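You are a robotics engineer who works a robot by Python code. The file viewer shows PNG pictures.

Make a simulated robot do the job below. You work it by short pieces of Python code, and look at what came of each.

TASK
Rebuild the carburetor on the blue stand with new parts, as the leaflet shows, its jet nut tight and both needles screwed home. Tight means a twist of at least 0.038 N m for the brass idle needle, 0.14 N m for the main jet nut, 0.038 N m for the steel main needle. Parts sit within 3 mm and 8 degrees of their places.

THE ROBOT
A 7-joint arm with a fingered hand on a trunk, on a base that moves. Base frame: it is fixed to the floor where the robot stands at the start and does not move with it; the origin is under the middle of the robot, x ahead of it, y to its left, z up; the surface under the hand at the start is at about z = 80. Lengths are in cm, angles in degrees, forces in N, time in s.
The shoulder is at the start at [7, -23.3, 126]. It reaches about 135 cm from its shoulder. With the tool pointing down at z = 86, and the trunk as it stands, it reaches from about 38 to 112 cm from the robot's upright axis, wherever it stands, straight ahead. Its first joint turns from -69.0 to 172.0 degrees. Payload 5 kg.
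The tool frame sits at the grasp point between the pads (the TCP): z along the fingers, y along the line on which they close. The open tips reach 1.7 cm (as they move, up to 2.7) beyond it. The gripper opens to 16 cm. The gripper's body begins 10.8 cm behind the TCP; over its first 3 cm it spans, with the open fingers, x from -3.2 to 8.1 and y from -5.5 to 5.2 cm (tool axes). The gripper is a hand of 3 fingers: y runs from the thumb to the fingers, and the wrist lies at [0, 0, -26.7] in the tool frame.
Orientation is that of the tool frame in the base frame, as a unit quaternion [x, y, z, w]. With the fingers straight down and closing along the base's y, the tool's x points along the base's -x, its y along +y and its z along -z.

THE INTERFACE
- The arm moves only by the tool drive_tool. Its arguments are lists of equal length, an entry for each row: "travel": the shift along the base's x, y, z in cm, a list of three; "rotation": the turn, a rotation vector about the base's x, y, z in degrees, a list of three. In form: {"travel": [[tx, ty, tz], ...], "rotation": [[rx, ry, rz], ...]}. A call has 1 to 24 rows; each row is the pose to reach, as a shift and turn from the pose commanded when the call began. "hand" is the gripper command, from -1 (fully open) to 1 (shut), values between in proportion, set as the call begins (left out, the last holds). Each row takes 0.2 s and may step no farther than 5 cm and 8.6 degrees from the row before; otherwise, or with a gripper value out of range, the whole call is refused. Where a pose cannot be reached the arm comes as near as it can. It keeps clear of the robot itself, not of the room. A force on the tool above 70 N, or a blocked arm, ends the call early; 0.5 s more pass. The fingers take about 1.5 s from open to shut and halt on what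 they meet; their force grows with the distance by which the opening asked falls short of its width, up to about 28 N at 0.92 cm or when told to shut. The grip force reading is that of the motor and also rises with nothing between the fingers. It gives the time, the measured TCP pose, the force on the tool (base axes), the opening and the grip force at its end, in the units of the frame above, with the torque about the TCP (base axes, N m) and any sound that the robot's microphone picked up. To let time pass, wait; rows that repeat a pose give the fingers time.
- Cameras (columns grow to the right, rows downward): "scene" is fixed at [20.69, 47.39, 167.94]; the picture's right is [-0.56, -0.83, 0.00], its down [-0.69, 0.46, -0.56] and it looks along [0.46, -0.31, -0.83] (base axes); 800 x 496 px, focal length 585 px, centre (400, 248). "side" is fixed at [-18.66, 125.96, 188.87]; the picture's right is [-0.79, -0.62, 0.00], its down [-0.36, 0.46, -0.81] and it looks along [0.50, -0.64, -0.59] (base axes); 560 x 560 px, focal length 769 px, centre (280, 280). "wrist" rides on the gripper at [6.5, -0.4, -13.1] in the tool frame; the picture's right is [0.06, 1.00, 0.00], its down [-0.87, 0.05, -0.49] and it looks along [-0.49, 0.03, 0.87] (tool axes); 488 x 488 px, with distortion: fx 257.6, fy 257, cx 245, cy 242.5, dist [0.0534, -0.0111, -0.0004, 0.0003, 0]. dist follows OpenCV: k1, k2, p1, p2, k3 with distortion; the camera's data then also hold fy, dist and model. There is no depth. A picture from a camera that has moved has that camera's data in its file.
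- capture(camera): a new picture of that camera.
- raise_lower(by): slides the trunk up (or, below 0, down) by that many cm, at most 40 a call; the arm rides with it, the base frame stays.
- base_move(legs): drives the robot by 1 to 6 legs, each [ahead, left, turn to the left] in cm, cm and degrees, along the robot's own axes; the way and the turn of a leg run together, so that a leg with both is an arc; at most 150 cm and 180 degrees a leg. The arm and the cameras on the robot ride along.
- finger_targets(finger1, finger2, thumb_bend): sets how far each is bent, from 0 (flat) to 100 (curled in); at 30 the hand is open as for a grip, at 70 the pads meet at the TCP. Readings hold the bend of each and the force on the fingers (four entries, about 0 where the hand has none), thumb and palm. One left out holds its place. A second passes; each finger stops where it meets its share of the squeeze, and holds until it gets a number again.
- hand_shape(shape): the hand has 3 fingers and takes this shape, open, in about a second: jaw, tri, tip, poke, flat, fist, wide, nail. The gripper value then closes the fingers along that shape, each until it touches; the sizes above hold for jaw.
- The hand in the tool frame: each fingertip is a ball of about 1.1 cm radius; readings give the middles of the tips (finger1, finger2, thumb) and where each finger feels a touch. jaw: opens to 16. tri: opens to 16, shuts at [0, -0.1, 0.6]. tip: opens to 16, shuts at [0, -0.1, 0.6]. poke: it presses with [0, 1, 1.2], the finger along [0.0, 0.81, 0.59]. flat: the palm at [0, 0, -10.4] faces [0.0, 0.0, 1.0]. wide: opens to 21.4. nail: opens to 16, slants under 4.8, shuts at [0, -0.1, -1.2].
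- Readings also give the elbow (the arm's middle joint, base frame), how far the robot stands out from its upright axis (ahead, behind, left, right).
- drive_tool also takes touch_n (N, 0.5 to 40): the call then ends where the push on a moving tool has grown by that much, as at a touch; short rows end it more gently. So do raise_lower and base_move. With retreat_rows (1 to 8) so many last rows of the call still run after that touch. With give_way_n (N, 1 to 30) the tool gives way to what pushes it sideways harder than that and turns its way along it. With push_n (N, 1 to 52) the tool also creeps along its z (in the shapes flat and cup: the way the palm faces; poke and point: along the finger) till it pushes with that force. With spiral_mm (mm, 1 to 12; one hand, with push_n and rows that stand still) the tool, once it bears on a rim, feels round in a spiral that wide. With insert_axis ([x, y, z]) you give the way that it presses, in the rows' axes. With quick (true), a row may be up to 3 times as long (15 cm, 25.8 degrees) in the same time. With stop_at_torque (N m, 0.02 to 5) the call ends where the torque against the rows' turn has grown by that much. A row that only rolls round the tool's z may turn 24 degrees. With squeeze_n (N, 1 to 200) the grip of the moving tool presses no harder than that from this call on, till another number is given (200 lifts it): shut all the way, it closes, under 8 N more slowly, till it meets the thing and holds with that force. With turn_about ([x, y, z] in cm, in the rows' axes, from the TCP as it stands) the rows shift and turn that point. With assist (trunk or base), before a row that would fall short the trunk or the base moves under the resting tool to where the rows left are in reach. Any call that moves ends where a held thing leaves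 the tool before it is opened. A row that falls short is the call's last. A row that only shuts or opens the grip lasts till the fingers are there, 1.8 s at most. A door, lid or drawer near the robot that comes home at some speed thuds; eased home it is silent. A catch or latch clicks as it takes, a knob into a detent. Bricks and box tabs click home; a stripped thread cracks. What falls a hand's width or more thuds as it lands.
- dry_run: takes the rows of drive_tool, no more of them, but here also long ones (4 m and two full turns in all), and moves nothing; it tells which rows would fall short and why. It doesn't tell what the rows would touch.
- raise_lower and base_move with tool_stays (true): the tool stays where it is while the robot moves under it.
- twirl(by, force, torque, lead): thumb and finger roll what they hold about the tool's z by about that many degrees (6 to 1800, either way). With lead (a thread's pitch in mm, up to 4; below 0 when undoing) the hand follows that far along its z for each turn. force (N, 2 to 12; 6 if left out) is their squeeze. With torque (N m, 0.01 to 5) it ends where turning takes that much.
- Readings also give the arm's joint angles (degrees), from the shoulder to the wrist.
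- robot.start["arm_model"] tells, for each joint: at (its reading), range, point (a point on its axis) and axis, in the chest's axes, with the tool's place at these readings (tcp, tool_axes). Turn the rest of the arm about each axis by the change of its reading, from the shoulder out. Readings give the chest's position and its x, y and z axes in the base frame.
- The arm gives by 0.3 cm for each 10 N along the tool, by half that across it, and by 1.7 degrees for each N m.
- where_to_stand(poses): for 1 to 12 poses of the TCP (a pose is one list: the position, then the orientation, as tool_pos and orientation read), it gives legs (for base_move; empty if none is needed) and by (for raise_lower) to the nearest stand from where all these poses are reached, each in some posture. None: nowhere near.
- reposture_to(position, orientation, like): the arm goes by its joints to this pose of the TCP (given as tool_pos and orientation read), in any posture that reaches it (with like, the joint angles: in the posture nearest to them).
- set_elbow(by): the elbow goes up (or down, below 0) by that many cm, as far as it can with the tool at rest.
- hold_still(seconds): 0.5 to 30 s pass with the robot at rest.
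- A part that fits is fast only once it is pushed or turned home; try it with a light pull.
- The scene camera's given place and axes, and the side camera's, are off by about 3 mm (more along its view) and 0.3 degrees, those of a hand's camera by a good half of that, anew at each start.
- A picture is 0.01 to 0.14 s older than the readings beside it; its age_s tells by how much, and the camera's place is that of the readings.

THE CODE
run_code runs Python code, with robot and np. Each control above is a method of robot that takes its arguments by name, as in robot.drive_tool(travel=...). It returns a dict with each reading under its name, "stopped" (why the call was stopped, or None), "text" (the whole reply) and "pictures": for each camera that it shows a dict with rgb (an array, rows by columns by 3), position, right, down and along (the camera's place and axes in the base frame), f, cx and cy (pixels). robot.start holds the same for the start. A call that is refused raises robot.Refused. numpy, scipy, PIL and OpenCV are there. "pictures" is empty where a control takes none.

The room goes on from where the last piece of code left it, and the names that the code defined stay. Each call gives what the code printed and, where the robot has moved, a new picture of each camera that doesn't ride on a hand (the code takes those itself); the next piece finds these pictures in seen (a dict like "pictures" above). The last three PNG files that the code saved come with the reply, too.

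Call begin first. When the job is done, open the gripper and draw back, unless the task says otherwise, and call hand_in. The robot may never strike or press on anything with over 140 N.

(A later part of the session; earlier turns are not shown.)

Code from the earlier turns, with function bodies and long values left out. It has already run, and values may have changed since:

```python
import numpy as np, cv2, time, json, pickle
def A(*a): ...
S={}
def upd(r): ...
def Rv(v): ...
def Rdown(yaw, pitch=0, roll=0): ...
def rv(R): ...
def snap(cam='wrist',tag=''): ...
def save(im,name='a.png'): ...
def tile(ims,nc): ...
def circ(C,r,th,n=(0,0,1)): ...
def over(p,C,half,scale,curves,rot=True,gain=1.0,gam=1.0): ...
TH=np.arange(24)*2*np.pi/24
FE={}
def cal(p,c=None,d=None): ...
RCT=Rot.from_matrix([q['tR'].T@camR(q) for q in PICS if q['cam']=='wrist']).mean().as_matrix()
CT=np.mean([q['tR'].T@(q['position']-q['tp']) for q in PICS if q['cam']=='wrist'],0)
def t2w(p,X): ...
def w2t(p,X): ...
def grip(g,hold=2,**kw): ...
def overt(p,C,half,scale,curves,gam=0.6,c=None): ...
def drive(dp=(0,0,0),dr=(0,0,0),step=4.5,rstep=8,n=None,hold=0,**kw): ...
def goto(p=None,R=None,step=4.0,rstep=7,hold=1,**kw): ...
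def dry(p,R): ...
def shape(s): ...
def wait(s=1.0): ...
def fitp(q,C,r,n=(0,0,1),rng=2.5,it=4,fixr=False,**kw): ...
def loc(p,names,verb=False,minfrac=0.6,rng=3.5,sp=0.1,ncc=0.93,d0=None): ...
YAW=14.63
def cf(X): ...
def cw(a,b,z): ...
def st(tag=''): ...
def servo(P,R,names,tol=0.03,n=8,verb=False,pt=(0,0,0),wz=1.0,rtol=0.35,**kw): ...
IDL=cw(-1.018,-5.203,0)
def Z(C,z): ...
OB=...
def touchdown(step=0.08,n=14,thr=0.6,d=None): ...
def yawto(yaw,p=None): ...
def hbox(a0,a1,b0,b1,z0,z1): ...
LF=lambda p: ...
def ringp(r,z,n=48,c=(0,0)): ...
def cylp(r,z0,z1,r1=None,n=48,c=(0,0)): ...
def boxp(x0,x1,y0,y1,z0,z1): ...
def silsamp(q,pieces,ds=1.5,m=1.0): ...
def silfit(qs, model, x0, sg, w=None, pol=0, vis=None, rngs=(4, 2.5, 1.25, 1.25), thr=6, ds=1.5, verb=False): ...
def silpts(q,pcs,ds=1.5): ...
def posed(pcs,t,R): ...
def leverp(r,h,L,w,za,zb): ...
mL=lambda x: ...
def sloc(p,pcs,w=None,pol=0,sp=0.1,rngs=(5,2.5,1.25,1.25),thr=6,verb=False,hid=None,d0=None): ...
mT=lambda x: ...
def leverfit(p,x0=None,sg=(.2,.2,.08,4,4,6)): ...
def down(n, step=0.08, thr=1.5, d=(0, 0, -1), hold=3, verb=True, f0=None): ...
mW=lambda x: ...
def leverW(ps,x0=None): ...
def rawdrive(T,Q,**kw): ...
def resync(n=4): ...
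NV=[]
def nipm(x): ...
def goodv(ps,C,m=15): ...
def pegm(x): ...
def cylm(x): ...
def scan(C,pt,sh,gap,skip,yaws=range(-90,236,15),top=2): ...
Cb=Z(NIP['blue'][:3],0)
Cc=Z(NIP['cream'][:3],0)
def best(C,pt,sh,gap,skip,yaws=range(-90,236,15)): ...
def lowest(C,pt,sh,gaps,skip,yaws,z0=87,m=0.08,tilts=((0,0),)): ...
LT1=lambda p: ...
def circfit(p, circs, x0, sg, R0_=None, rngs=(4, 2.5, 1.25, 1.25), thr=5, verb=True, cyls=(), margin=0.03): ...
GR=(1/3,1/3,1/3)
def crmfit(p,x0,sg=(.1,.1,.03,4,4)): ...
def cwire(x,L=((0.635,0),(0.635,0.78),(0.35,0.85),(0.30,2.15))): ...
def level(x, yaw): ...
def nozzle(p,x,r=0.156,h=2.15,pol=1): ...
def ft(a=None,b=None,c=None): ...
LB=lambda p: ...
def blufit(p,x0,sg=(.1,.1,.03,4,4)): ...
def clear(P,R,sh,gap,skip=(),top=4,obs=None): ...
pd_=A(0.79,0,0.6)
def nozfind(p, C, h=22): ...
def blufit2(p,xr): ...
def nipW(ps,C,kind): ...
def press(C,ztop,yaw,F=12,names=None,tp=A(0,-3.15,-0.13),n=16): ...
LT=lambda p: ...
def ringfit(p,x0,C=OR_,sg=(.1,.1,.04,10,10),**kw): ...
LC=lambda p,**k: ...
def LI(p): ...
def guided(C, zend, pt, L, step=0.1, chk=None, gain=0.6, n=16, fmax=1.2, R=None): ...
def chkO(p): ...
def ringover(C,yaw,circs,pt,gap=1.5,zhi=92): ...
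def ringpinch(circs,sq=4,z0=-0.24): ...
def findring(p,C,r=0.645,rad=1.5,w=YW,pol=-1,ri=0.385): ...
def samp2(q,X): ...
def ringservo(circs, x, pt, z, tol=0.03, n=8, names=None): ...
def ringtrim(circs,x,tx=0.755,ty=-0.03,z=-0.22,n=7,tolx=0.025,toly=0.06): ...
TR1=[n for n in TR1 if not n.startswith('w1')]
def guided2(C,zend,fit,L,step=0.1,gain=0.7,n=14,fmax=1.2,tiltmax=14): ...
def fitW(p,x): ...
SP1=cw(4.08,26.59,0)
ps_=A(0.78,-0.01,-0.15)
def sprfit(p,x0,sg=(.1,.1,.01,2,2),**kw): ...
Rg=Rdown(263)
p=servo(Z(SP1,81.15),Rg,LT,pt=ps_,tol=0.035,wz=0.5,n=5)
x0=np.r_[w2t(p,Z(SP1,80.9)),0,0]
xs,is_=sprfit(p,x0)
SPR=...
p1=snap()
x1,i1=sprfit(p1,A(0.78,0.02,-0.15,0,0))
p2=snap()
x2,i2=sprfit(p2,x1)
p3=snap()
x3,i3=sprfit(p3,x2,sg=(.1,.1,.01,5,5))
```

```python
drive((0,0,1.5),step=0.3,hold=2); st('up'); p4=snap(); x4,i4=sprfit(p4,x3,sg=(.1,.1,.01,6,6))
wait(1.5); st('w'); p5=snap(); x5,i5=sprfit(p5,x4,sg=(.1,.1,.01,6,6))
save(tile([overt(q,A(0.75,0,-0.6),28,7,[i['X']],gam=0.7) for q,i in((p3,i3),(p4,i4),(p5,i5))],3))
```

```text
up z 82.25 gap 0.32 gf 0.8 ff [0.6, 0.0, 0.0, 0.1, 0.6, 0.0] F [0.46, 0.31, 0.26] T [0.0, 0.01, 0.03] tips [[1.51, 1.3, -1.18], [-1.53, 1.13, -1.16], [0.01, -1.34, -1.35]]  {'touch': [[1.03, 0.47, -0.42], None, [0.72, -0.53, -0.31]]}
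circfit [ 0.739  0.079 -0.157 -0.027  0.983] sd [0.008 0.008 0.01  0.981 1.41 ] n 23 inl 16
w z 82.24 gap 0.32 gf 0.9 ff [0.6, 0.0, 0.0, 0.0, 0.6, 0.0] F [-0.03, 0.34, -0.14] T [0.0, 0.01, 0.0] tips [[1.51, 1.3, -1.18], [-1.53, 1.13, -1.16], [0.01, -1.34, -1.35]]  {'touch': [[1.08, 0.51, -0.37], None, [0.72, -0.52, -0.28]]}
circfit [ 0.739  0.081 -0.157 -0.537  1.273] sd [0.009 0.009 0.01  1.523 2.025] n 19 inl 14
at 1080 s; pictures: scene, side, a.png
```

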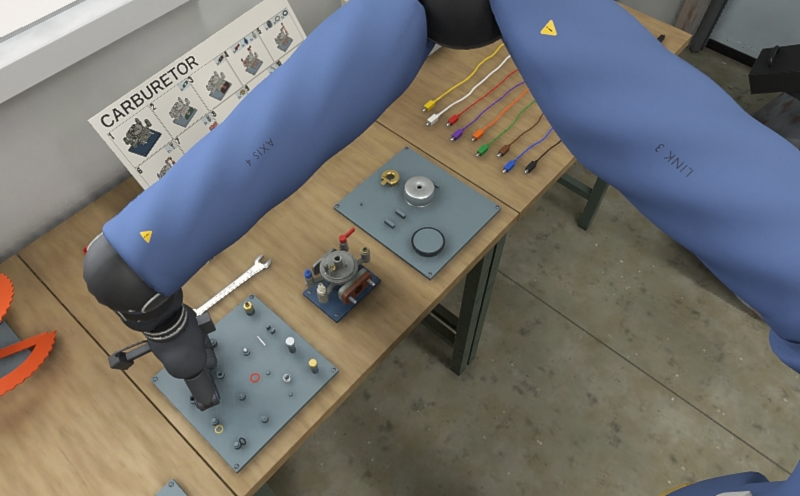

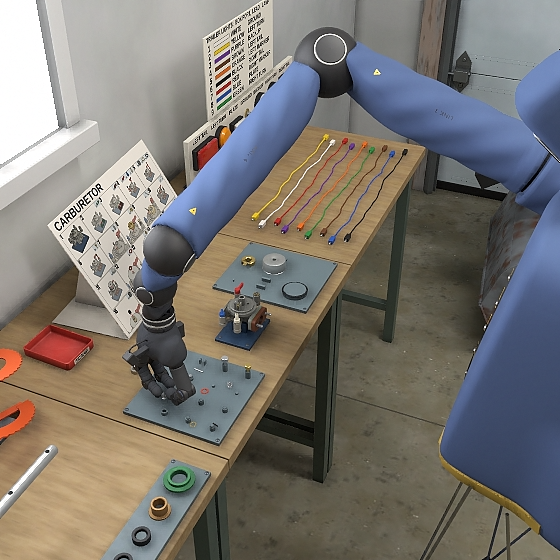

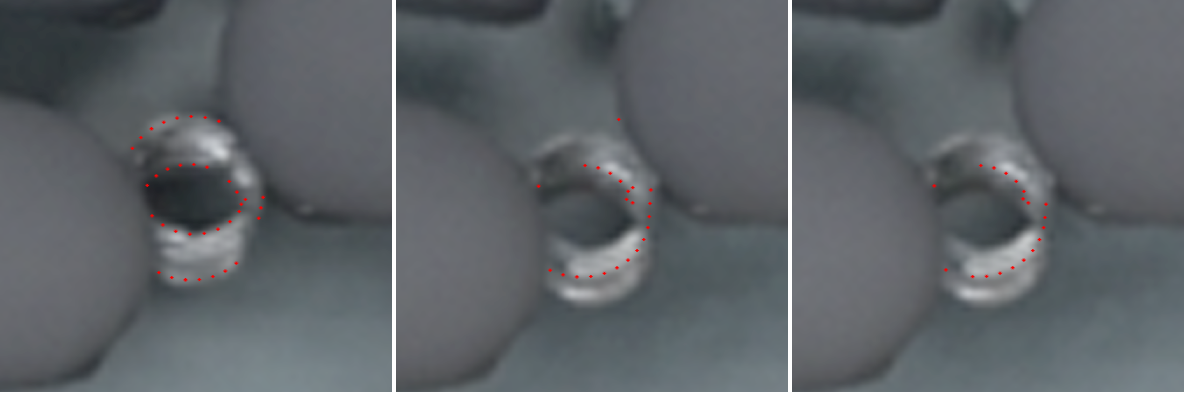

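```python
OB.pop('sp1')
x5,i5=sprfit(p5,A(0.77,0.05,0.17,0,-3),sg=(.03,.1,.1,4,4)); x5,i5=sprfit(p5,x5,sg=(.03,.1,.1,4,4))
goto(Z(S['cp'],93),step=2.5); Rl=Rdown(222); goto(Z(IDL,93)-Rl@x5[:3],Rl,step=3); goto(Z(IDL,89.3)-Rl@x5[:3],Rl,step=1); st()
p6=snap(); x6,i6=sprfit(p6,x5,sg=(.03,.1,.1,4,4))
p=servo(Z(IDL,88.0),Rl,LC,pt=x5[:3],tol=0.03,wz=0.4,n=5); x7,i7=sprfit(p,x5,sg=(.03,.1,.1,4,4)); st()
save(tile([overt(q,A(0.75,0,-0.3),28,7,[i['X']],gam=0.7) for q,i in((p5,i5),(p6,i6),(p,i7))],3))
```

```text
circfit [ 0.769  0.023  0.236 -1.757  0.284] sd [0.021 0.009 0.052 0.902 0.72 ] n 30 inl 24
circfit [ 0.762  0.023  0.258 -1.717  0.528] sd [0.021 0.009 0.051 0.879 0.714] n 30 inl 23
 z 89.77 gap 0.32 gf 1.0 ff [0.4, 0.1, 0.0, 0.0, 0.5, 0.1] F [0.2, 0.1, 0.2] T [0.01, -0.02, -0.03] tips [[1.51, 1.3, -1.18], [-1.53, 1.13, -1.16], [0.01, -1.34, -1.35]]  {'touch': [[0.94, 0.51, -0.37], None, [0.7, -0.5, -0.4]]}
circfit [ 0.753  0.015  0.141 -0.438 -4.171] sd [0.022 0.01  0.051 1.156 0.714] n 34 inl 22
servo end [-0.009  0.024  0.036] [-0.113 -0.021  0.026] it 5 n 12
circfit [ 0.763  0.033  0.221 -2.507 -1.142] sd [0.022 0.01  0.056 1.048 0.81 ] n 35 inl 22
 z 88.18 gap 0.32 gf 0.7 ff [0.4, 0.1, 0.0, 0.0, 0.5, 0.1] F [0.1, 0.0, 0.5] T [-0.01, -0.01, 0.0] tips [[1.51, 1.3, -1.18], [-1.53, 1.13, -1.16], [0.01, -1.34, -1.35]]  {'touch': [[0.98, 0.52, -0.43], None, [0.77, -0.52, -0.38]]}
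at 1089 s; pictures: scene, side, a.png
```

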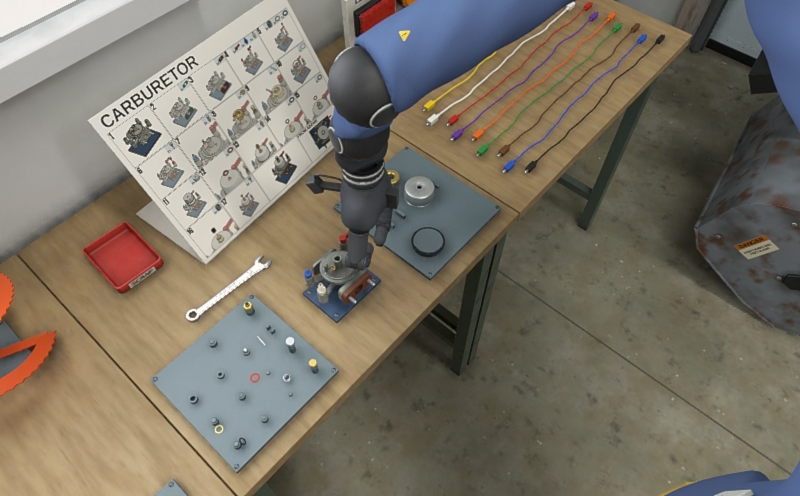

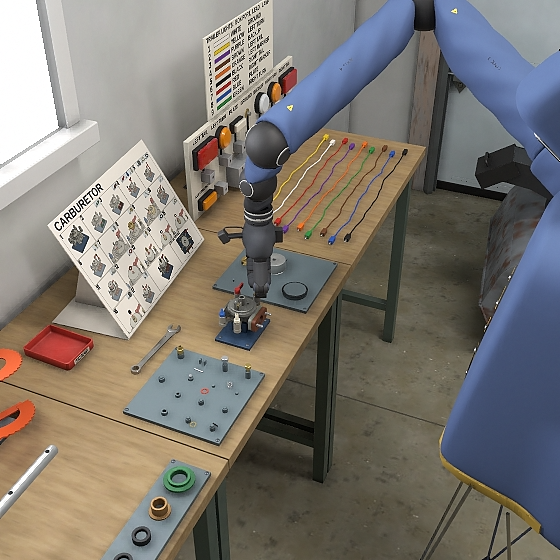

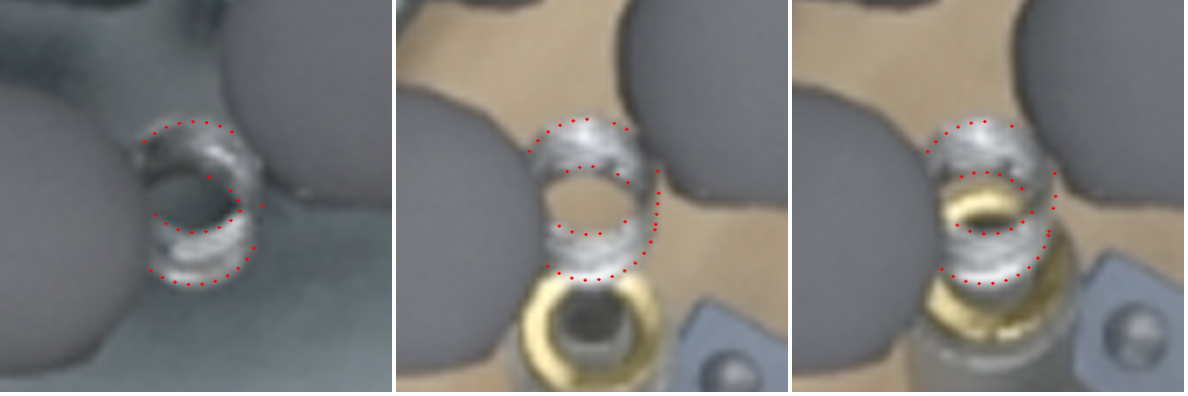

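```python
xs=A(0.77,0.03,0.22,-1.5,-1)
def chkS(p):
    x,i=sprfit(p,xs,sg=(.03,.1,.1,4,4),verb=False); p['fit']=i; return (False, x.round(2))
lg=guided(IDL,87.62,xs[:3],LC,0.13,chkS,fmax=0.8)
p=servo(Z(IDL,87.6),Rl,LC,pt=xs[:3],tol=0.022,wz=0.3,n=5); lg.append(p); chkS(p)
lg+=guided(IDL,87.25,xs[:3],LC,0.1,chkS,fmax=0.5,gain=0.5,n=6)
save(tile([overt(p,A(0.77,0,0.0),27,5.5,[],gam=0.7) for p in lg[-8:]],4))
```

```text
z 88.00 e [-0.018  0.024] ff [0.4 0.1 0.5] F [0.1, 0.0, 0.5] [ 0.78  0.02  0.13 -0.89 -2.74] 
z 87.80 e [ 0.055 -0.005] ff [0.5 0.1 0.6] F [-0.1, -0.01, -0.2] [ 0.78  0.05  0.19 -2.83 -0.82] 
z 87.75 e [-0.045 -0.045] ff [0.5 0.1 0.4] F [-0.31, 0.02, -0.2] [ 0.78  0.02  0.16 -1.85 -1.35] 
z 87.57 e [-0.028 -0.013] ff [0.4 0.  0.4] F [-0.01, 0.05, -0.37] [ 0.78  0.02  0.14 -1.25 -1.82] 
servo end [-0.018  0.108  0.036] [-0.044 -0.169 -0.093] it 5 n 13
z 87.57 e [-0.017  0.108] ff [0.4 0.  0.5] F [0.9, 0.3, -0.1] [ 0.78  0.02  0.1  -1.7  -2.52] 
z 87.52 e [ 0.001 -0.013] ff [0.5 0.  0.5] F [-0.07, -0.29, -0.24] [ 0.78  0.02  0.17 -1.26 -1.01] 
z 87.38 e [-0.036  0.019] ff [0.5 0.  0.4] F [-0.28, -0.08, 0.06] [ 0.76  0.02  0.19 -1.68 -1.99] 
z 87.27 e [ 0.036 -0.   ] ff [0.5 0.  0.5] F [0.17, 0.13, 0.05] [ 0.78  0.02  0.08 -2.55 -3.23]
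at 1096 s; pictures: scene, side, a.png
```

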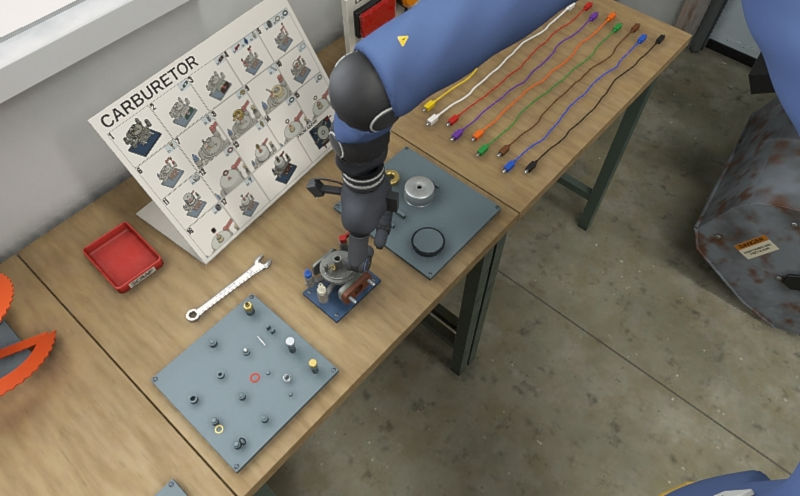

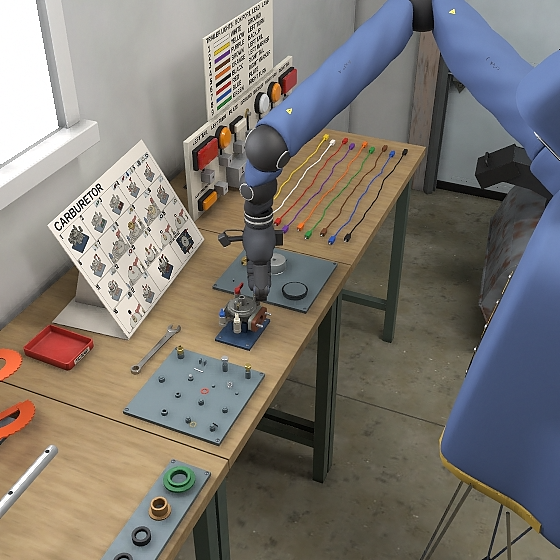

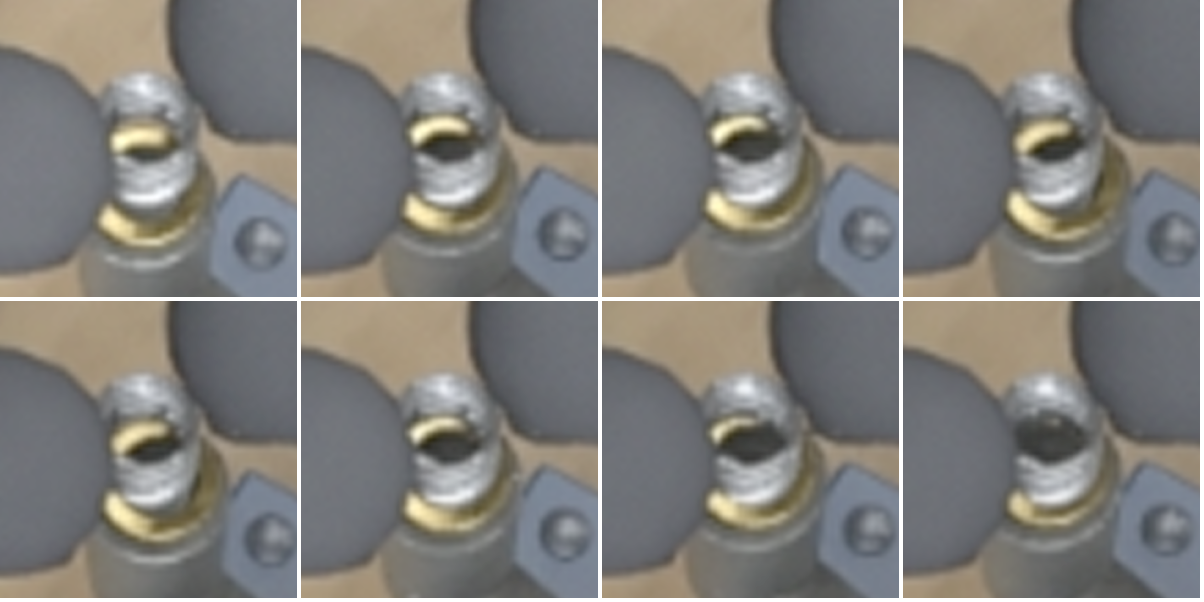

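```python
lg=guided(IDL,87.08,xs[:3],LC,0.09,chkS,fmax=0.6,gain=0.5,n=4)
grip(1.3,hold=4); st('open'); p1=snap(); LC(p1)
drive((0,0,3.0),step=0.5,hold=1); p2=snap(); LC(p2)
goto(Z(S['cp'],93)); grip(4.5); goto(cw(-4.0,-6.5,92),Rdown(200,28)); p3=snap(); LC(p3)
save(tile([over(p,Z(IDL,87.4),26,8,[circ(Z(IDL,87.17+0.79),0.52,TH)],gam=0.7) for p in(p1,p2,p3)],3))
```

```text
z 87.26 e [ 0.036 -0.001] ff [0.5 0.  0.5] F [0.17, 0.13, 0.05] [ 0.78  0.02  0.09 -2.07 -3.31] 
z 87.26 e [0.016 0.038] ff [0.5 0.1 0.5] F [-0.23, 0.22, -0.15] [ 0.78  0.01  0.09 -2.23 -3.33] 
z 87.09 e [ 0.016 -0.039] ff [1.1 0.  0.9] F [-0.02, 0.24, 0.19] [ 0.76  0.02 -0.01 -1.22 -4.6 ] 
open z 87.24 gap 1.16 gf 0.1 ff [0.0, 0.0, 0.1, 0.1, 0.1, 0.1] F [0.01, -0.09, 0.35] T [0.0, 0.0, 0.0] tips [[1.51, 1.72, -1.14], [-1.4, 1.68, -1.18], [0.01, -1.82, -1.3]]
at 1105 s; pictures: scene, side, a.png
```

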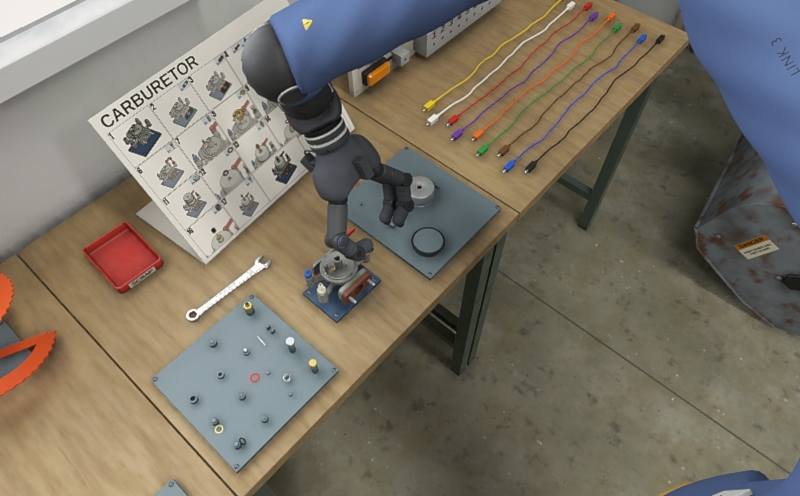

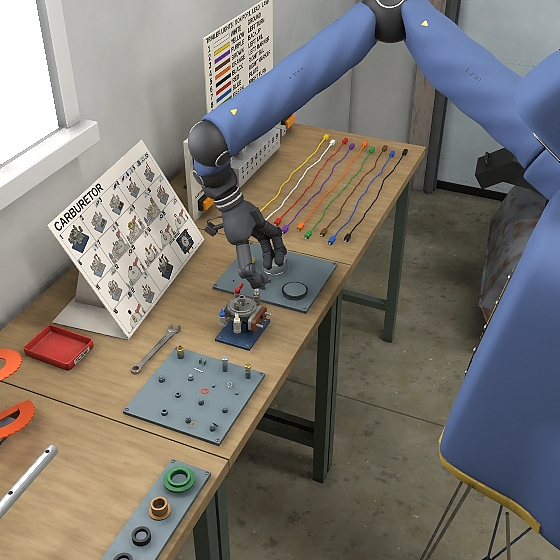

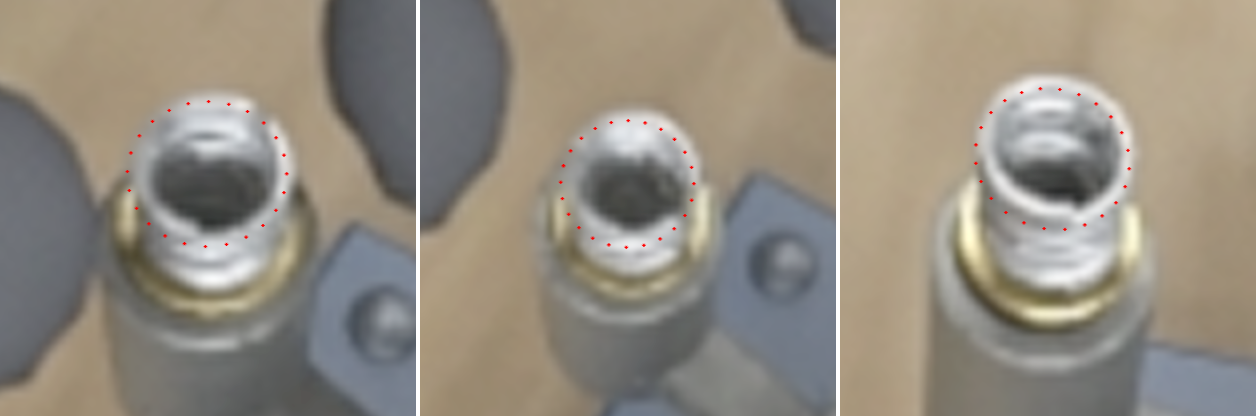

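```python
OB['idlS']=('cyl',IDL,0.53,88.1); OB['idlW']=('cyl',IDL,0.66,87.2)
goto(Z(S['cp'],96),Rdown(200)); shape('tip'); grip(12); yawto(YAW,cw(-4,13,96))
ND=[]
for P,R in[(cw(2.0,14.5,90),Rdown(YAW,50)),(cw(-5,6,94),Rdown(YAW-90,42)),(cw(-5,10,91),Rdown(YAW-90,20))]:
    if len(ND)==1: goto(cw(-2,12,96),Rdown(YAW)); goto(Z(P,96),R)
    goto(P,R,step=3); p=snap(); loc(p,TR1,verb=True); ND.append(p); print(cf(cal(p)['position']))
BN=cw(-7.75,13.78,0); SN=cw(-2.55,13.78,0); NT=cw(7.84,13.78,0)
ims=[]
for C in(BN,SN):
    for p in ND+[NV[7],NV[0]]:
        q=cal(p); D=np.linalg.norm(q['position']-Z(C,83)); h=2.1*257/D*1.1; ims.append(over(p,Z(C,82.8),(h*0.7,h),200/h,[],gam=0.9))
save(tile(ims,5))
```

```text
loc [ 0.047  0.04   0.021  0.025 -0.021  0.113] sd [0.009 0.014 0.019] t1s0:0.08 t1s1:0.04 red_i:0.07 red_o:0.03
[-11.957  13.976  93.57 ]
no features
[-5.615 19.321 99.597]
SHORT by [-0.955  3.545 -2.8  ] [18.774  4.457 -0.298] [124.6, -17.8, -125.0, 99.9, -83.4, 27.8, 172.9]
no features
[-5.276 19.708 99.92 ]
at 1125 s; pictures: scene, side, a.png
```

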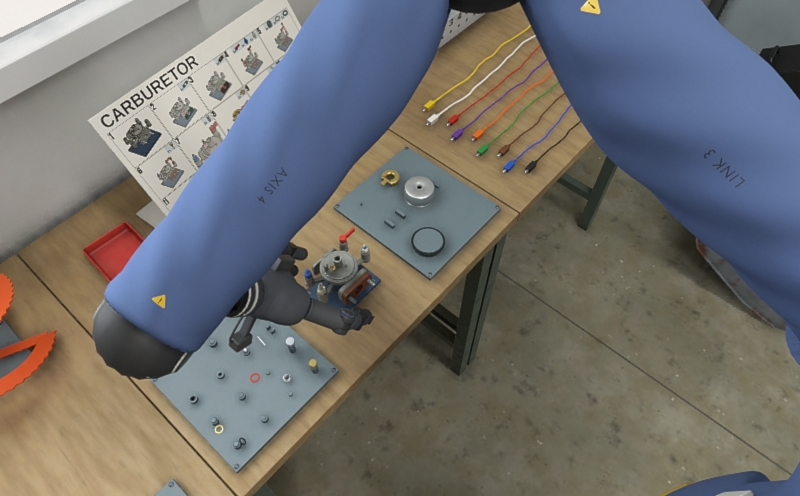

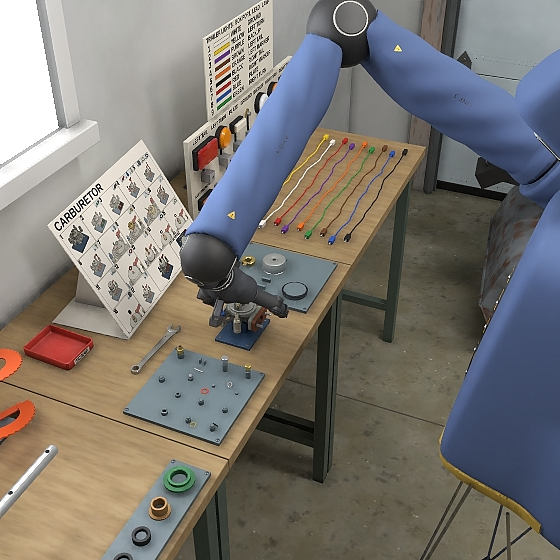

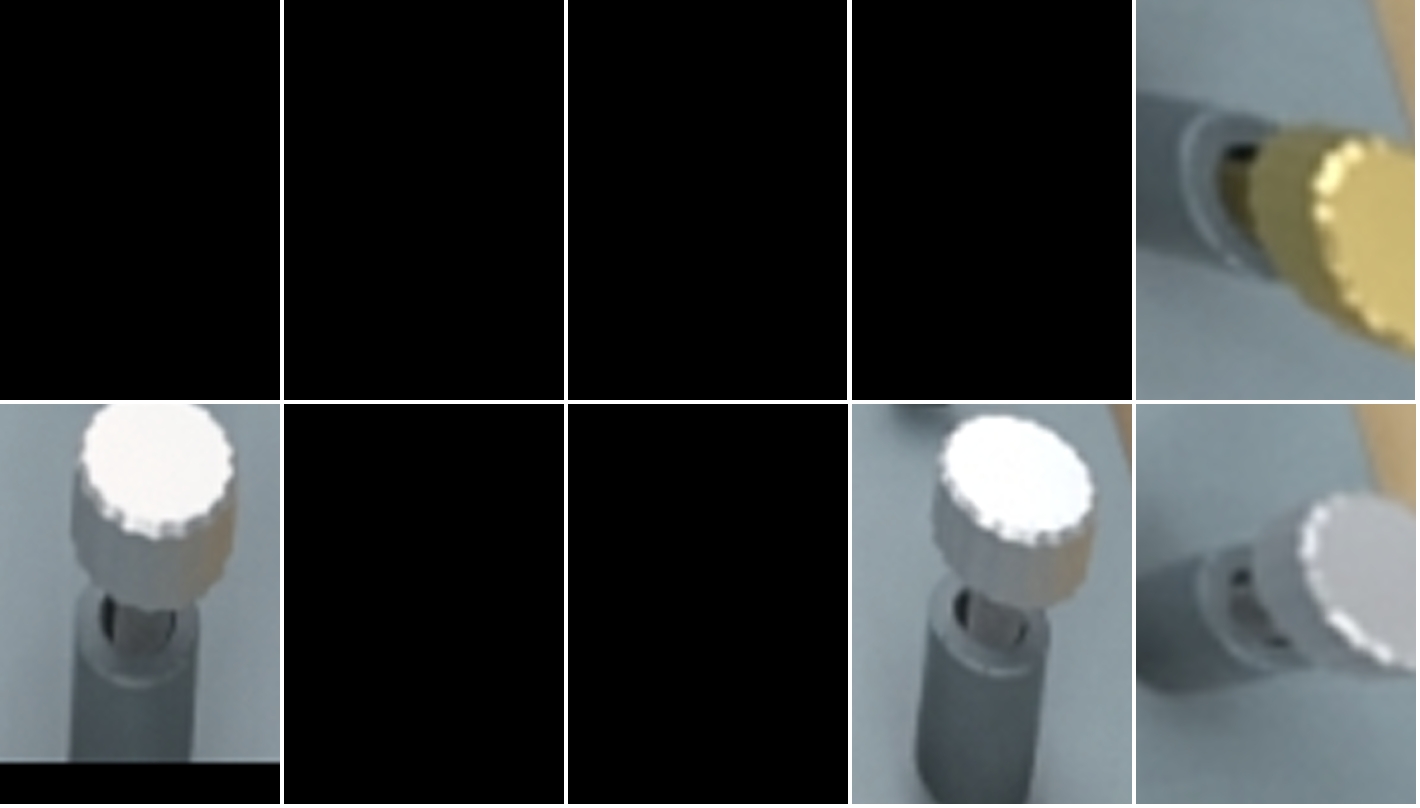

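```python
src='''
def lookpose(C,yaw,pitch,dist,up=24):
    R=Rdown(yaw,pitch); d=RCT@A(0,-np.sin(np.radians(up)),np.cos(np.radians(up)))
    return A(C)-R@(CT+d*dist),R
'''
open('lib20.py','w').write(src); exec(src)
goto(cw(-4,10,97),Rdown(-30,10)); goto(cw(-4,13,96),Rdown(YAW)); print(S['r']['joint angles'])
ND=ND[:1]
for yaw,pitch,dist,up in[(YAW,55,13,28),(YAW+60,40,15,28),(YAW-50,40,15,28)]:
    P,R=lookpose(Z(BN,83.2),yaw,pitch,dist,up); print(cf(P),clear(P,R,'tip',9,top=2),cf(P+R@CT),dry(P,R)[:60])
```

```text
[127.7, 2.0, -121.0, 108.7, -50.7, 26.9, 90.6]
[-4.154 14.127 88.258] [(2.43, 'crmC', 2), (2.47, 'pCRM', 2)] [-18.58   13.756  90.391] every row is in reach
fingertips at the last pose, as now be
[-6.317 16.948 88.655] [(2.9, 'steelN', 2), (4.81, 'crmN', 2)] [-12.688   5.173  94.449] every row is in reach
fingertips at the last pose, as now be
[-5.263 11.35  88.655] [(2.2, 'steelN', 0), (5.12, 'tray1', 0)] [-14.149  21.363  94.449] every row is in reach
fingertips at the last pose, as now be
at 1130 s; pictures: scene, side
```

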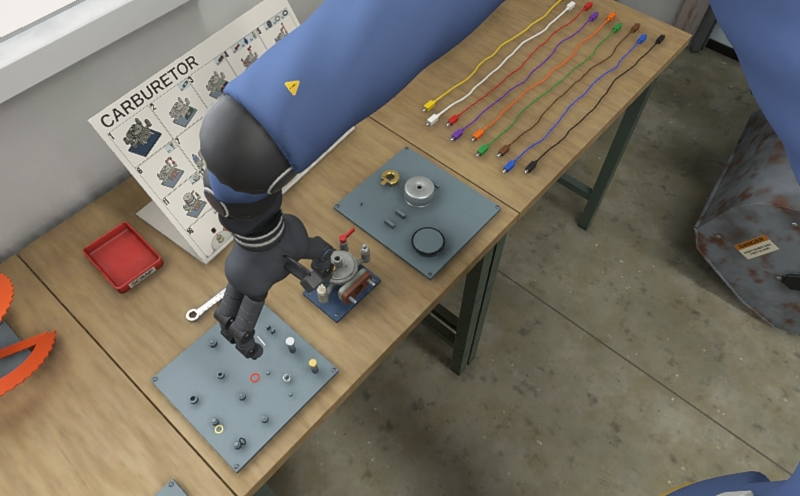

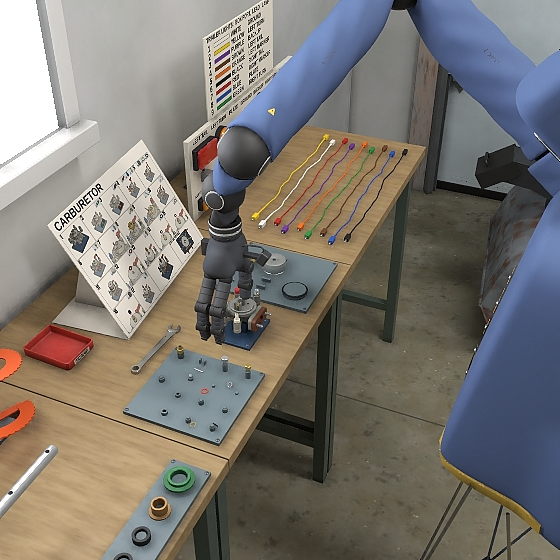

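```python
grip(8)
for yaw,pitch,dist,up in[(YAW-50,40,15,28),(YAW,55,13,28),(YAW+60,40,15,28)]:
    P,R=lookpose(Z(BN,83.2),yaw,pitch,dist,up); goto(Z(P,94),R); goto(P,R,step=2); p=snap(); loc(p,TR1,verb=True); ND.append(p); goto(Z(P,93),R,step=3)
ims=[]
for C in(BN,SN):
    for p in ND[1:]:
        q=cal(p); D=np.linalg.norm(q['position']-Z(C,83)); h=2.5*257/D*1.1; ims.append(over(p,Z(C,83),(h*0.7,h),250/h,[],gam=0.9))
save(tile(ims,3))
```

```text
loc [-0.079 -0.019 -0.099  0.023  0.005 -0.041] sd [0.015 0.019 0.013] t1s3:0.03 red_i:0.03 red_o:0.02
loc [ 0.056 -0.055  0.014 -0.002 -0.005 -0.009] sd [0.069 0.054 0.047] red_i:0.07 red_o:0.07
loc [-0.101 -0.002  0.05   0.013  0.045  0.012] sd [0.02  0.017 0.02 ] t1s1:0.03 red_i:0.07 red_o:0.05 w2_o:0.05 cH_i:0.25
at 1146 s; pictures: scene, side, a.png
```

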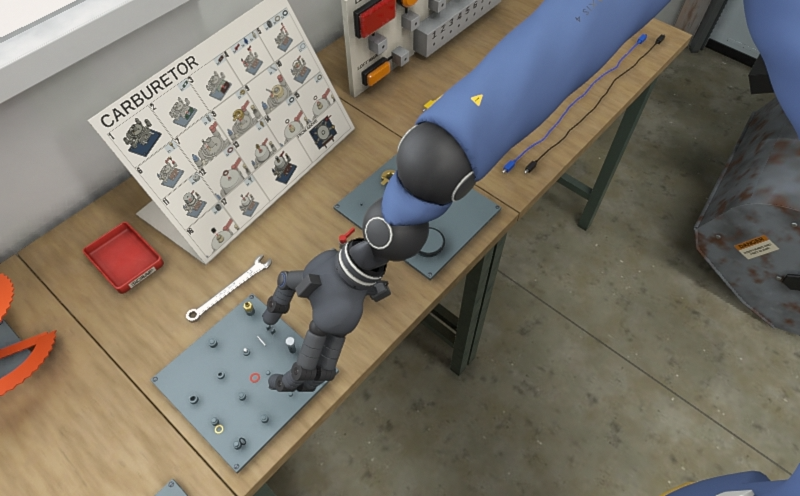

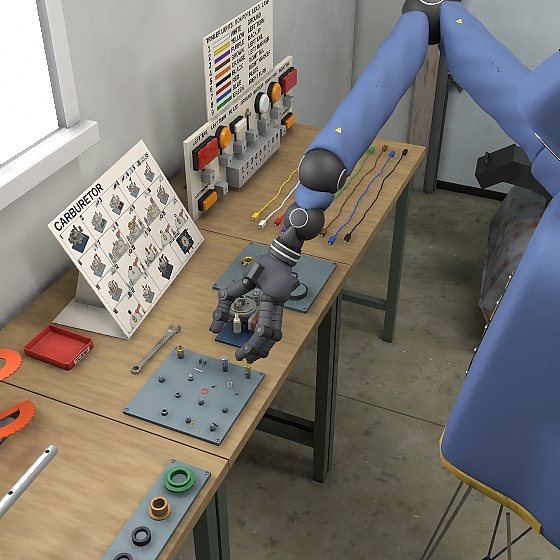

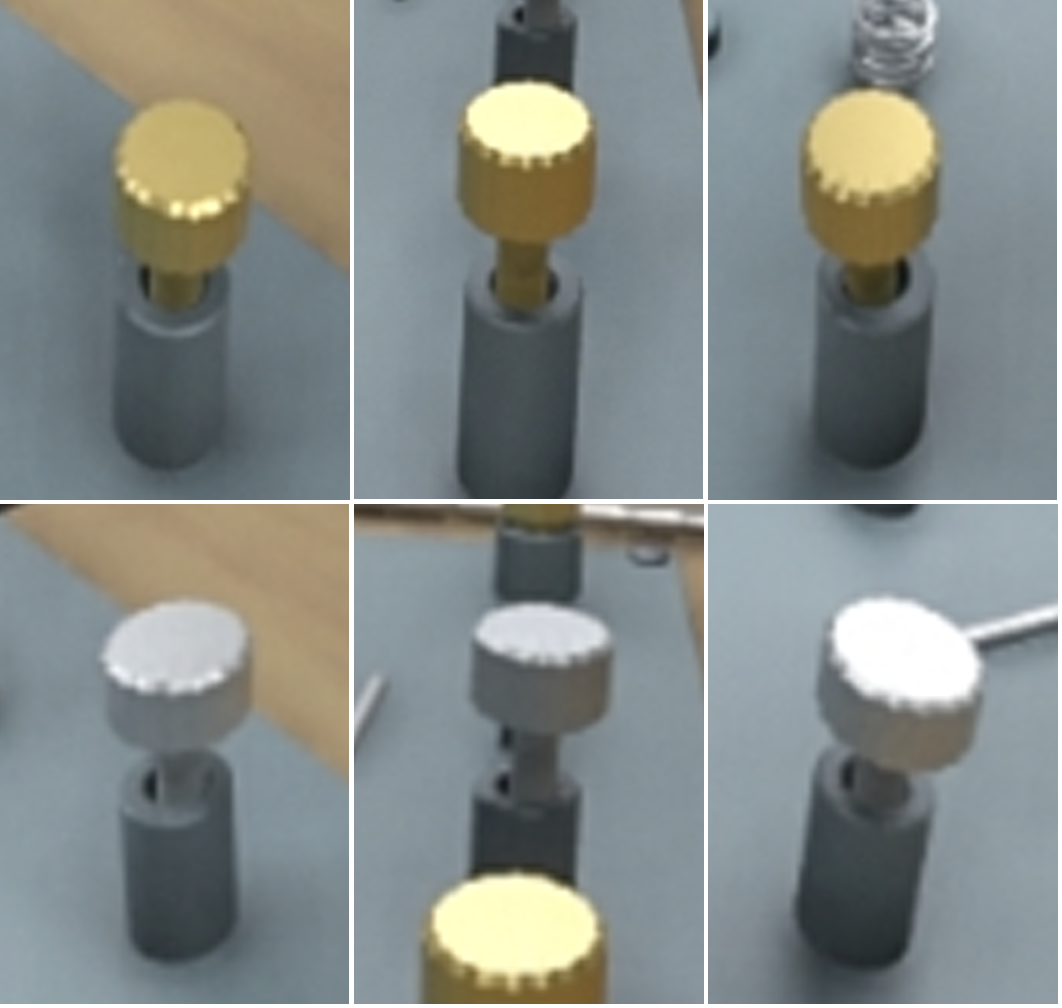

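```python
def ndlp(r,h,rs=0.235,L=0.9): return [np.r_[ringp(r,-h,36),ringp(r,-0.07,36),ringp(r-0.07,0,36)],cylp(rs,-h-L,-h,n=20)]
def ndlm(x): return posed(ndlp(x[5],x[6],x[7],0.75),x[:3],Rv([x[3],x[4],0]))+posed([cylp(x[10],80.9,x[11],n=28)],(x[8],x[9],0),np.eye(3))
NDL={}; ims=[]
for n,C,r in(('brass',BN,0.6),('steel',SN,0.72)):
    ps=goodv(ND+[NV[0],NV[7],NV[1]],Z(C,83.5),25); qs=[cal(p) for p in ps]
    x=np.r_[Z(C,84.2),0,0,r,0.8,0.235,C[:2],0.53,82.65]
    for it in range(2):
        x,inf=silfit(qs,ndlm,x,[.2,.2,.2,4,4,.1,.1,.03,.05,.05,.05,.1],rngs=(5,3,1.5,1.25),verb=it==1)
        for p in ps[:4]: sloc(p,ndlm(x)[2:],d0=p['d'],rngs=(1.5,),sp=0.1,hid=lambda p,X:t2w(p,X)[:,2]>82.4) if 0 else None
    NDL[n]=x
    for p,q in list(zip(ps,qs))[:5]:
        D=np.linalg.norm(q['position']-Z(C,83)); h=2.5*257/D*1.1; ims.append(over(p,Z(C,83),(h*0.6,h),200/h,[silpts(q,ndlm(x),2.5)],gam=0.9))
save(tile(ims,5))
```

```text
silfit [57.617 38.898 84.378 -1.199 -0.026  0.57   0.872  0.24  57.701 38.869  0.552 82.636] 
  sd [0.004 0.004 0.004 0.37  0.556 0.002 0.008 0.006 0.002 0.001 0.001 0.011] n 433 inl 347 med 0.19
silfit [62.707 40.056 84.304  3.782 -5.251  0.707  0.702  0.259 62.738 40.172  0.551 82.652] 
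  sd [0.007 0.004 0.005 0.455 0.784 0.002 0.01  0.011 0.002 0.001 0.001 0.007] n 581 inl 502 med 0.17
at 1146 s; pictures: a.png
```

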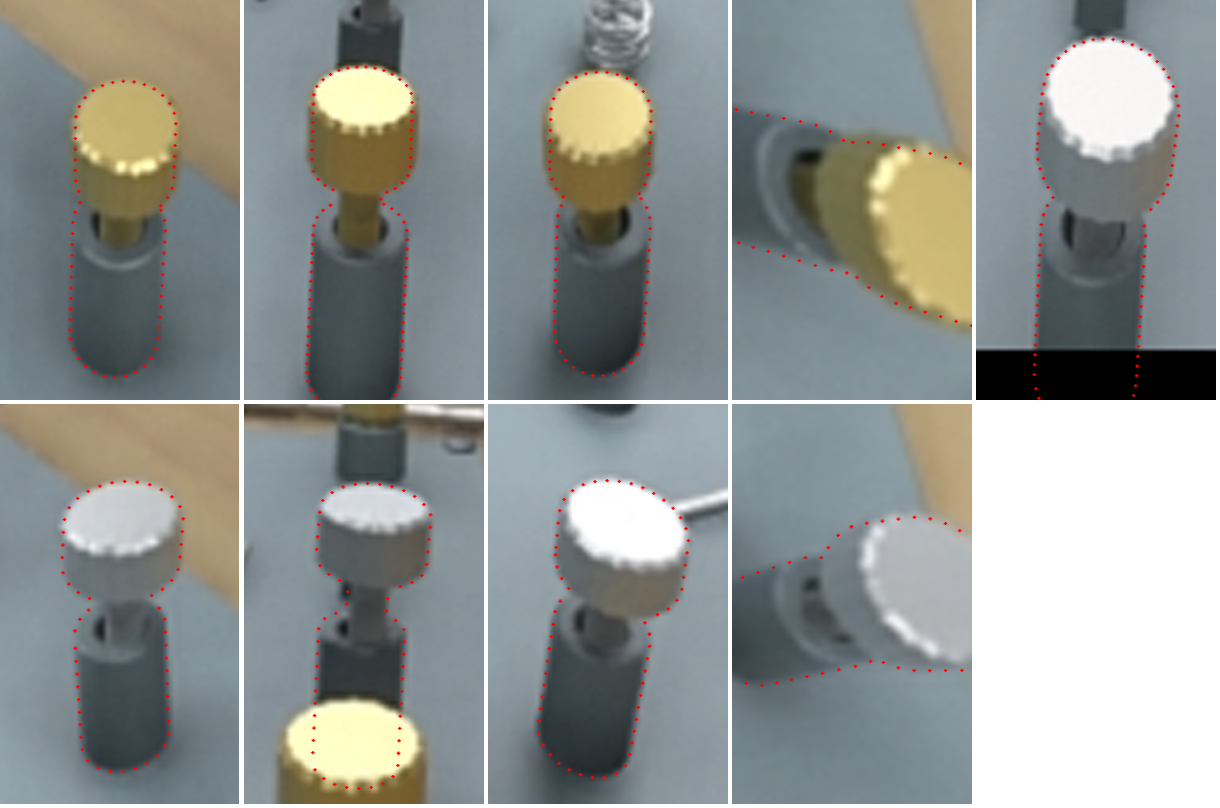

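```python
OB['brassN']=('cyl',BN,0.62,84.4); OB['steelN']=('cyl',A(62.72,40.08,0),0.74,84.35)
sk=('idlS','idlW','nIDL','pIDL')
for z in(88.4,88.6,89.0):
    print(z,best(Z(IDL,z),pd_,'tip',(0.5,1.3,0.5),sk,range(-85,256,20)))
print('open',best(Z(IDL,88.6),pd_,'tip',1.5,sk,range(-85,256,20)))
print('pick',best(Z(BN,83.95),pd_,'tip',1.5,('brassN',),range(-65,266,20)))
```

```text
88.4 -85:0.99hubC -65:0.70rim -45:0.40leverC -25:0.20hubC -5:0.01hubC 15:0.37rim 35:-0.31tube 55:-0.24deck 75:-0.24deck 95:0.05rim 115:0.56rim 135:0.16rim 155:0.12rim 175:0.35rim 195:0.56rim 215:0.93rim 235:1.20flange 255:1.24hubC
88.6 -85:1.13hubC -65:0.76rim -45:0.53leverC -25:0.34hubC -5:0.13hubC 15:0.53tube 35:-0.14tube 55:-0.04deck 75:-0.04deck 95:0.25rim 115:0.63rim 135:0.32rim 155:0.29rim 175:0.49rim 195:0.68rim 215:1.07rim 235:1.33flange 255:1.34hubC
89.0 -85:1.31rim -65:0.98rim -45:0.79leverC -25:0.62hubC -5:0.42hubC 15:0.78tube 35:0.16tube 55:0.30tube 75:0.36deck 95:0.59deck 115:0.89rim 135:0.69rim 155:0.68rim 175:0.79rim 195:0.93rim 215:1.26rim 235:1.65flange 255:1.54hubC
open -85:0.82hubC -65:0.69rim -45:0.34rim -25:0.29hubC -5:0.10hubC 15:0.48tube 35:-0.19tube 55:-0.04deck 75:-0.04deck 95:0.25rim 115:0.64rim 135:0.27rim 155:0.10deck 175:0.27deck 195:0.32rim 215:0.78rim 235:1.08flange 255:1.06leverC
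pick -65:0.74steelN -45:0.03steelN -25:0.13steelN -5:0.81steelN 15:1.51sp2 35:1.14sp2 55:1.21sp2 75:0.79steelN 95:0.74steelN 115:1.24steelN 135:1.58sp2 155:1.68sp2 175:1.86tray1 195:1.86tray1 215:1.86tray1 235:1.51steelN 255:0.73steelN
at 1146 s; pictures: none, as the robot has not moved
```

```python
goto(Z(S['cp'],95)); yawto(180,cw(-7,13,93)); grip(1.5)
j0=S['r']['joint angles']; t0=S['r']['time']
try:
    r=upd(robot.twirl(by=40,force=4)); print(j0,t0); print(r['text'])
except robot.Refused as e: print('refused',e)
print(S['p']-S['cp'],rv(S['R']@S['cR'].T))
```

```text
[133.2, -2.5, -129.6, 113.4, -37.0, 25.7, -67.7] 1152.9
time: 1155.8
tool_pos: [58.83, 38.49, 93.19]
orientation: [1.0, -0.001, -0.002, -0.001]
wrist_force: [-0.2, 0.3, 0.4]
mean force: [-0.01, 0.04, 0.13]
torque: [0.03, 0.01, -0.01]
finger_gap: 0.0
gripper_force: 4.3
shape: tip
bend: [71.0, 71.0, 70.0]
finger forces: [0.0, 0.1, 0.1, 0.0, 0.0, 0.1]
fingertips: [[1.52, 0.67, 0.61], [-1.45, 0.61, 0.57], [0.03, -0.83, 0.3]]
joint angles: [133.2, -2.5, -129.6, 113.4, -37.0, 25.7, -67.7]
elbow: [47.69, 6.58, 157.63]
trunk travel left (down, up): [-59.9, 34.1]
robot x, y, heading: [-1.97, 24.87, -0.3]
stands out: [69.5, 28.0, 28.0, 31.3]
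chest position: [-1.34, 24.83, 120.83]
chest axes: [[1.0, -0.0076, -0.0042], [0.0076, 1.0, 0.0011], [0.0041, -0.0012, 1.0]]
fingers rolled: 0.0
strokes: 0
stopped: the jaws are shut, and hold nothing
[0.178 0.198 0.19 ] [ 0.115  0.229 -0.115]
at 1156 s; pictures: scene, side
```

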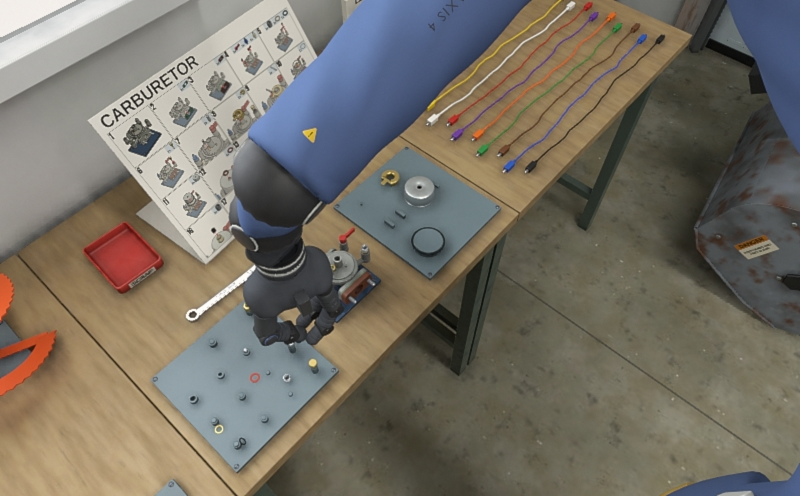

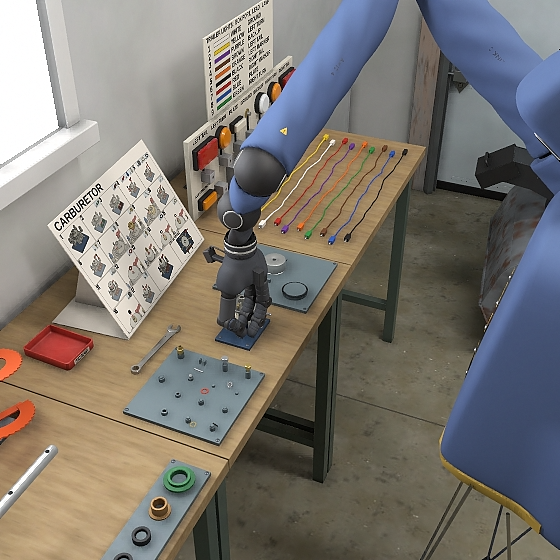

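```python
resync(); grip(1.6,squeeze_n=5); BN=A(57.67,38.88,0); Rg=Rdown(195); pd_=A(0.775,-0.04,0.6)
goto(Z(BN,88)-Rg@pd_,Rg); NW=ndlm(NDL['brass'])
p=servo(Z(BN,86.3),Rg,LT,pt=pd_,tol=0.05,wz=0.5,n=4); loc(p,TR1,verb=True); sloc(p,NW,verb=True,d0=p['d'])
drive((0,0,-2.0),step=0.5,hold=1)
p=servo(Z(BN,83.95),Rg,LT,pt=pd_,tol=0.035,wz=0.5,n=6); loc(p,TR1,verb=True); st()
YW2=(0.5,0.3,-0.8)
def ndlfit(p,x0,r=0.6,h=0.86,sg=(.1,.1,.02,3,3),w=YW2,L=(0.9,1.9),**kw):
    k=dict(w=w,pol=-1,thr=4) if w is not None else dict(w=None,thr=5)
    return circfit(p,[(r-0.03,-0.03,'far',k),(r,-h,'near',k)],x0,sg,cyls=[(r,-h,-0.1,k)]+([(0.24,-h-L[1],-h-L[0],k)] if L else []),rngs=(2.5,1.5,1.25),**kw)
x0=np.r_[w2t(p,NDL['brass'][:3]),0,0]; print(x0); xa,ia=ndlfit(p,x0,L=None); pa=p
save(overt(p,A(0.75,0,1),45,8,[ia['X']],gam=0.7))
```

```text
servo end [ 0.009  0.011 -0.085] [ 0.309  0.146 -0.059] it 2 n 2
loc [ 0.004 -0.094 -0.021 -0.012 -0.001  0.   ] sd [0.021 0.033 0.077] red_i:0.02 red_o:0.01
sloc [-0.01  -0.088 -0.035 -0.021  0.006  0.002] n 53 inl 44 med 0.14
servo end [0.013 0.017 0.03 ] [ 0.202 -0.003 -0.078] it 3 n 3
loc [ 0.065  0.037 -0.006  0.009 -0.01   0.019] sd [0.018 0.02  0.012] t1s3:0.02 red_i:0.03 red_o:0.02
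 z 84.63 gap 1.72 gf 0.1 ff [0.0, 0.0, 0.0, 0.0, 0.0, 0.0] F [0.7, -0.9, 0.1] T [-0.02, -0.01, -0.01] tips [[1.48, 1.82, 0.52], [-1.47, 1.85, 0.58], [-0.03, -2.03, 0.42]]  
[ 0.745 -0.083  0.142  0.     0.   ]
circfit [ 0.713 -0.059  0.14  -0.235  1.889] sd [0.015 0.007 0.019 1.056 1.461] n 39 inl 28
at 1166 s; pictures: scene, side, a.png
```

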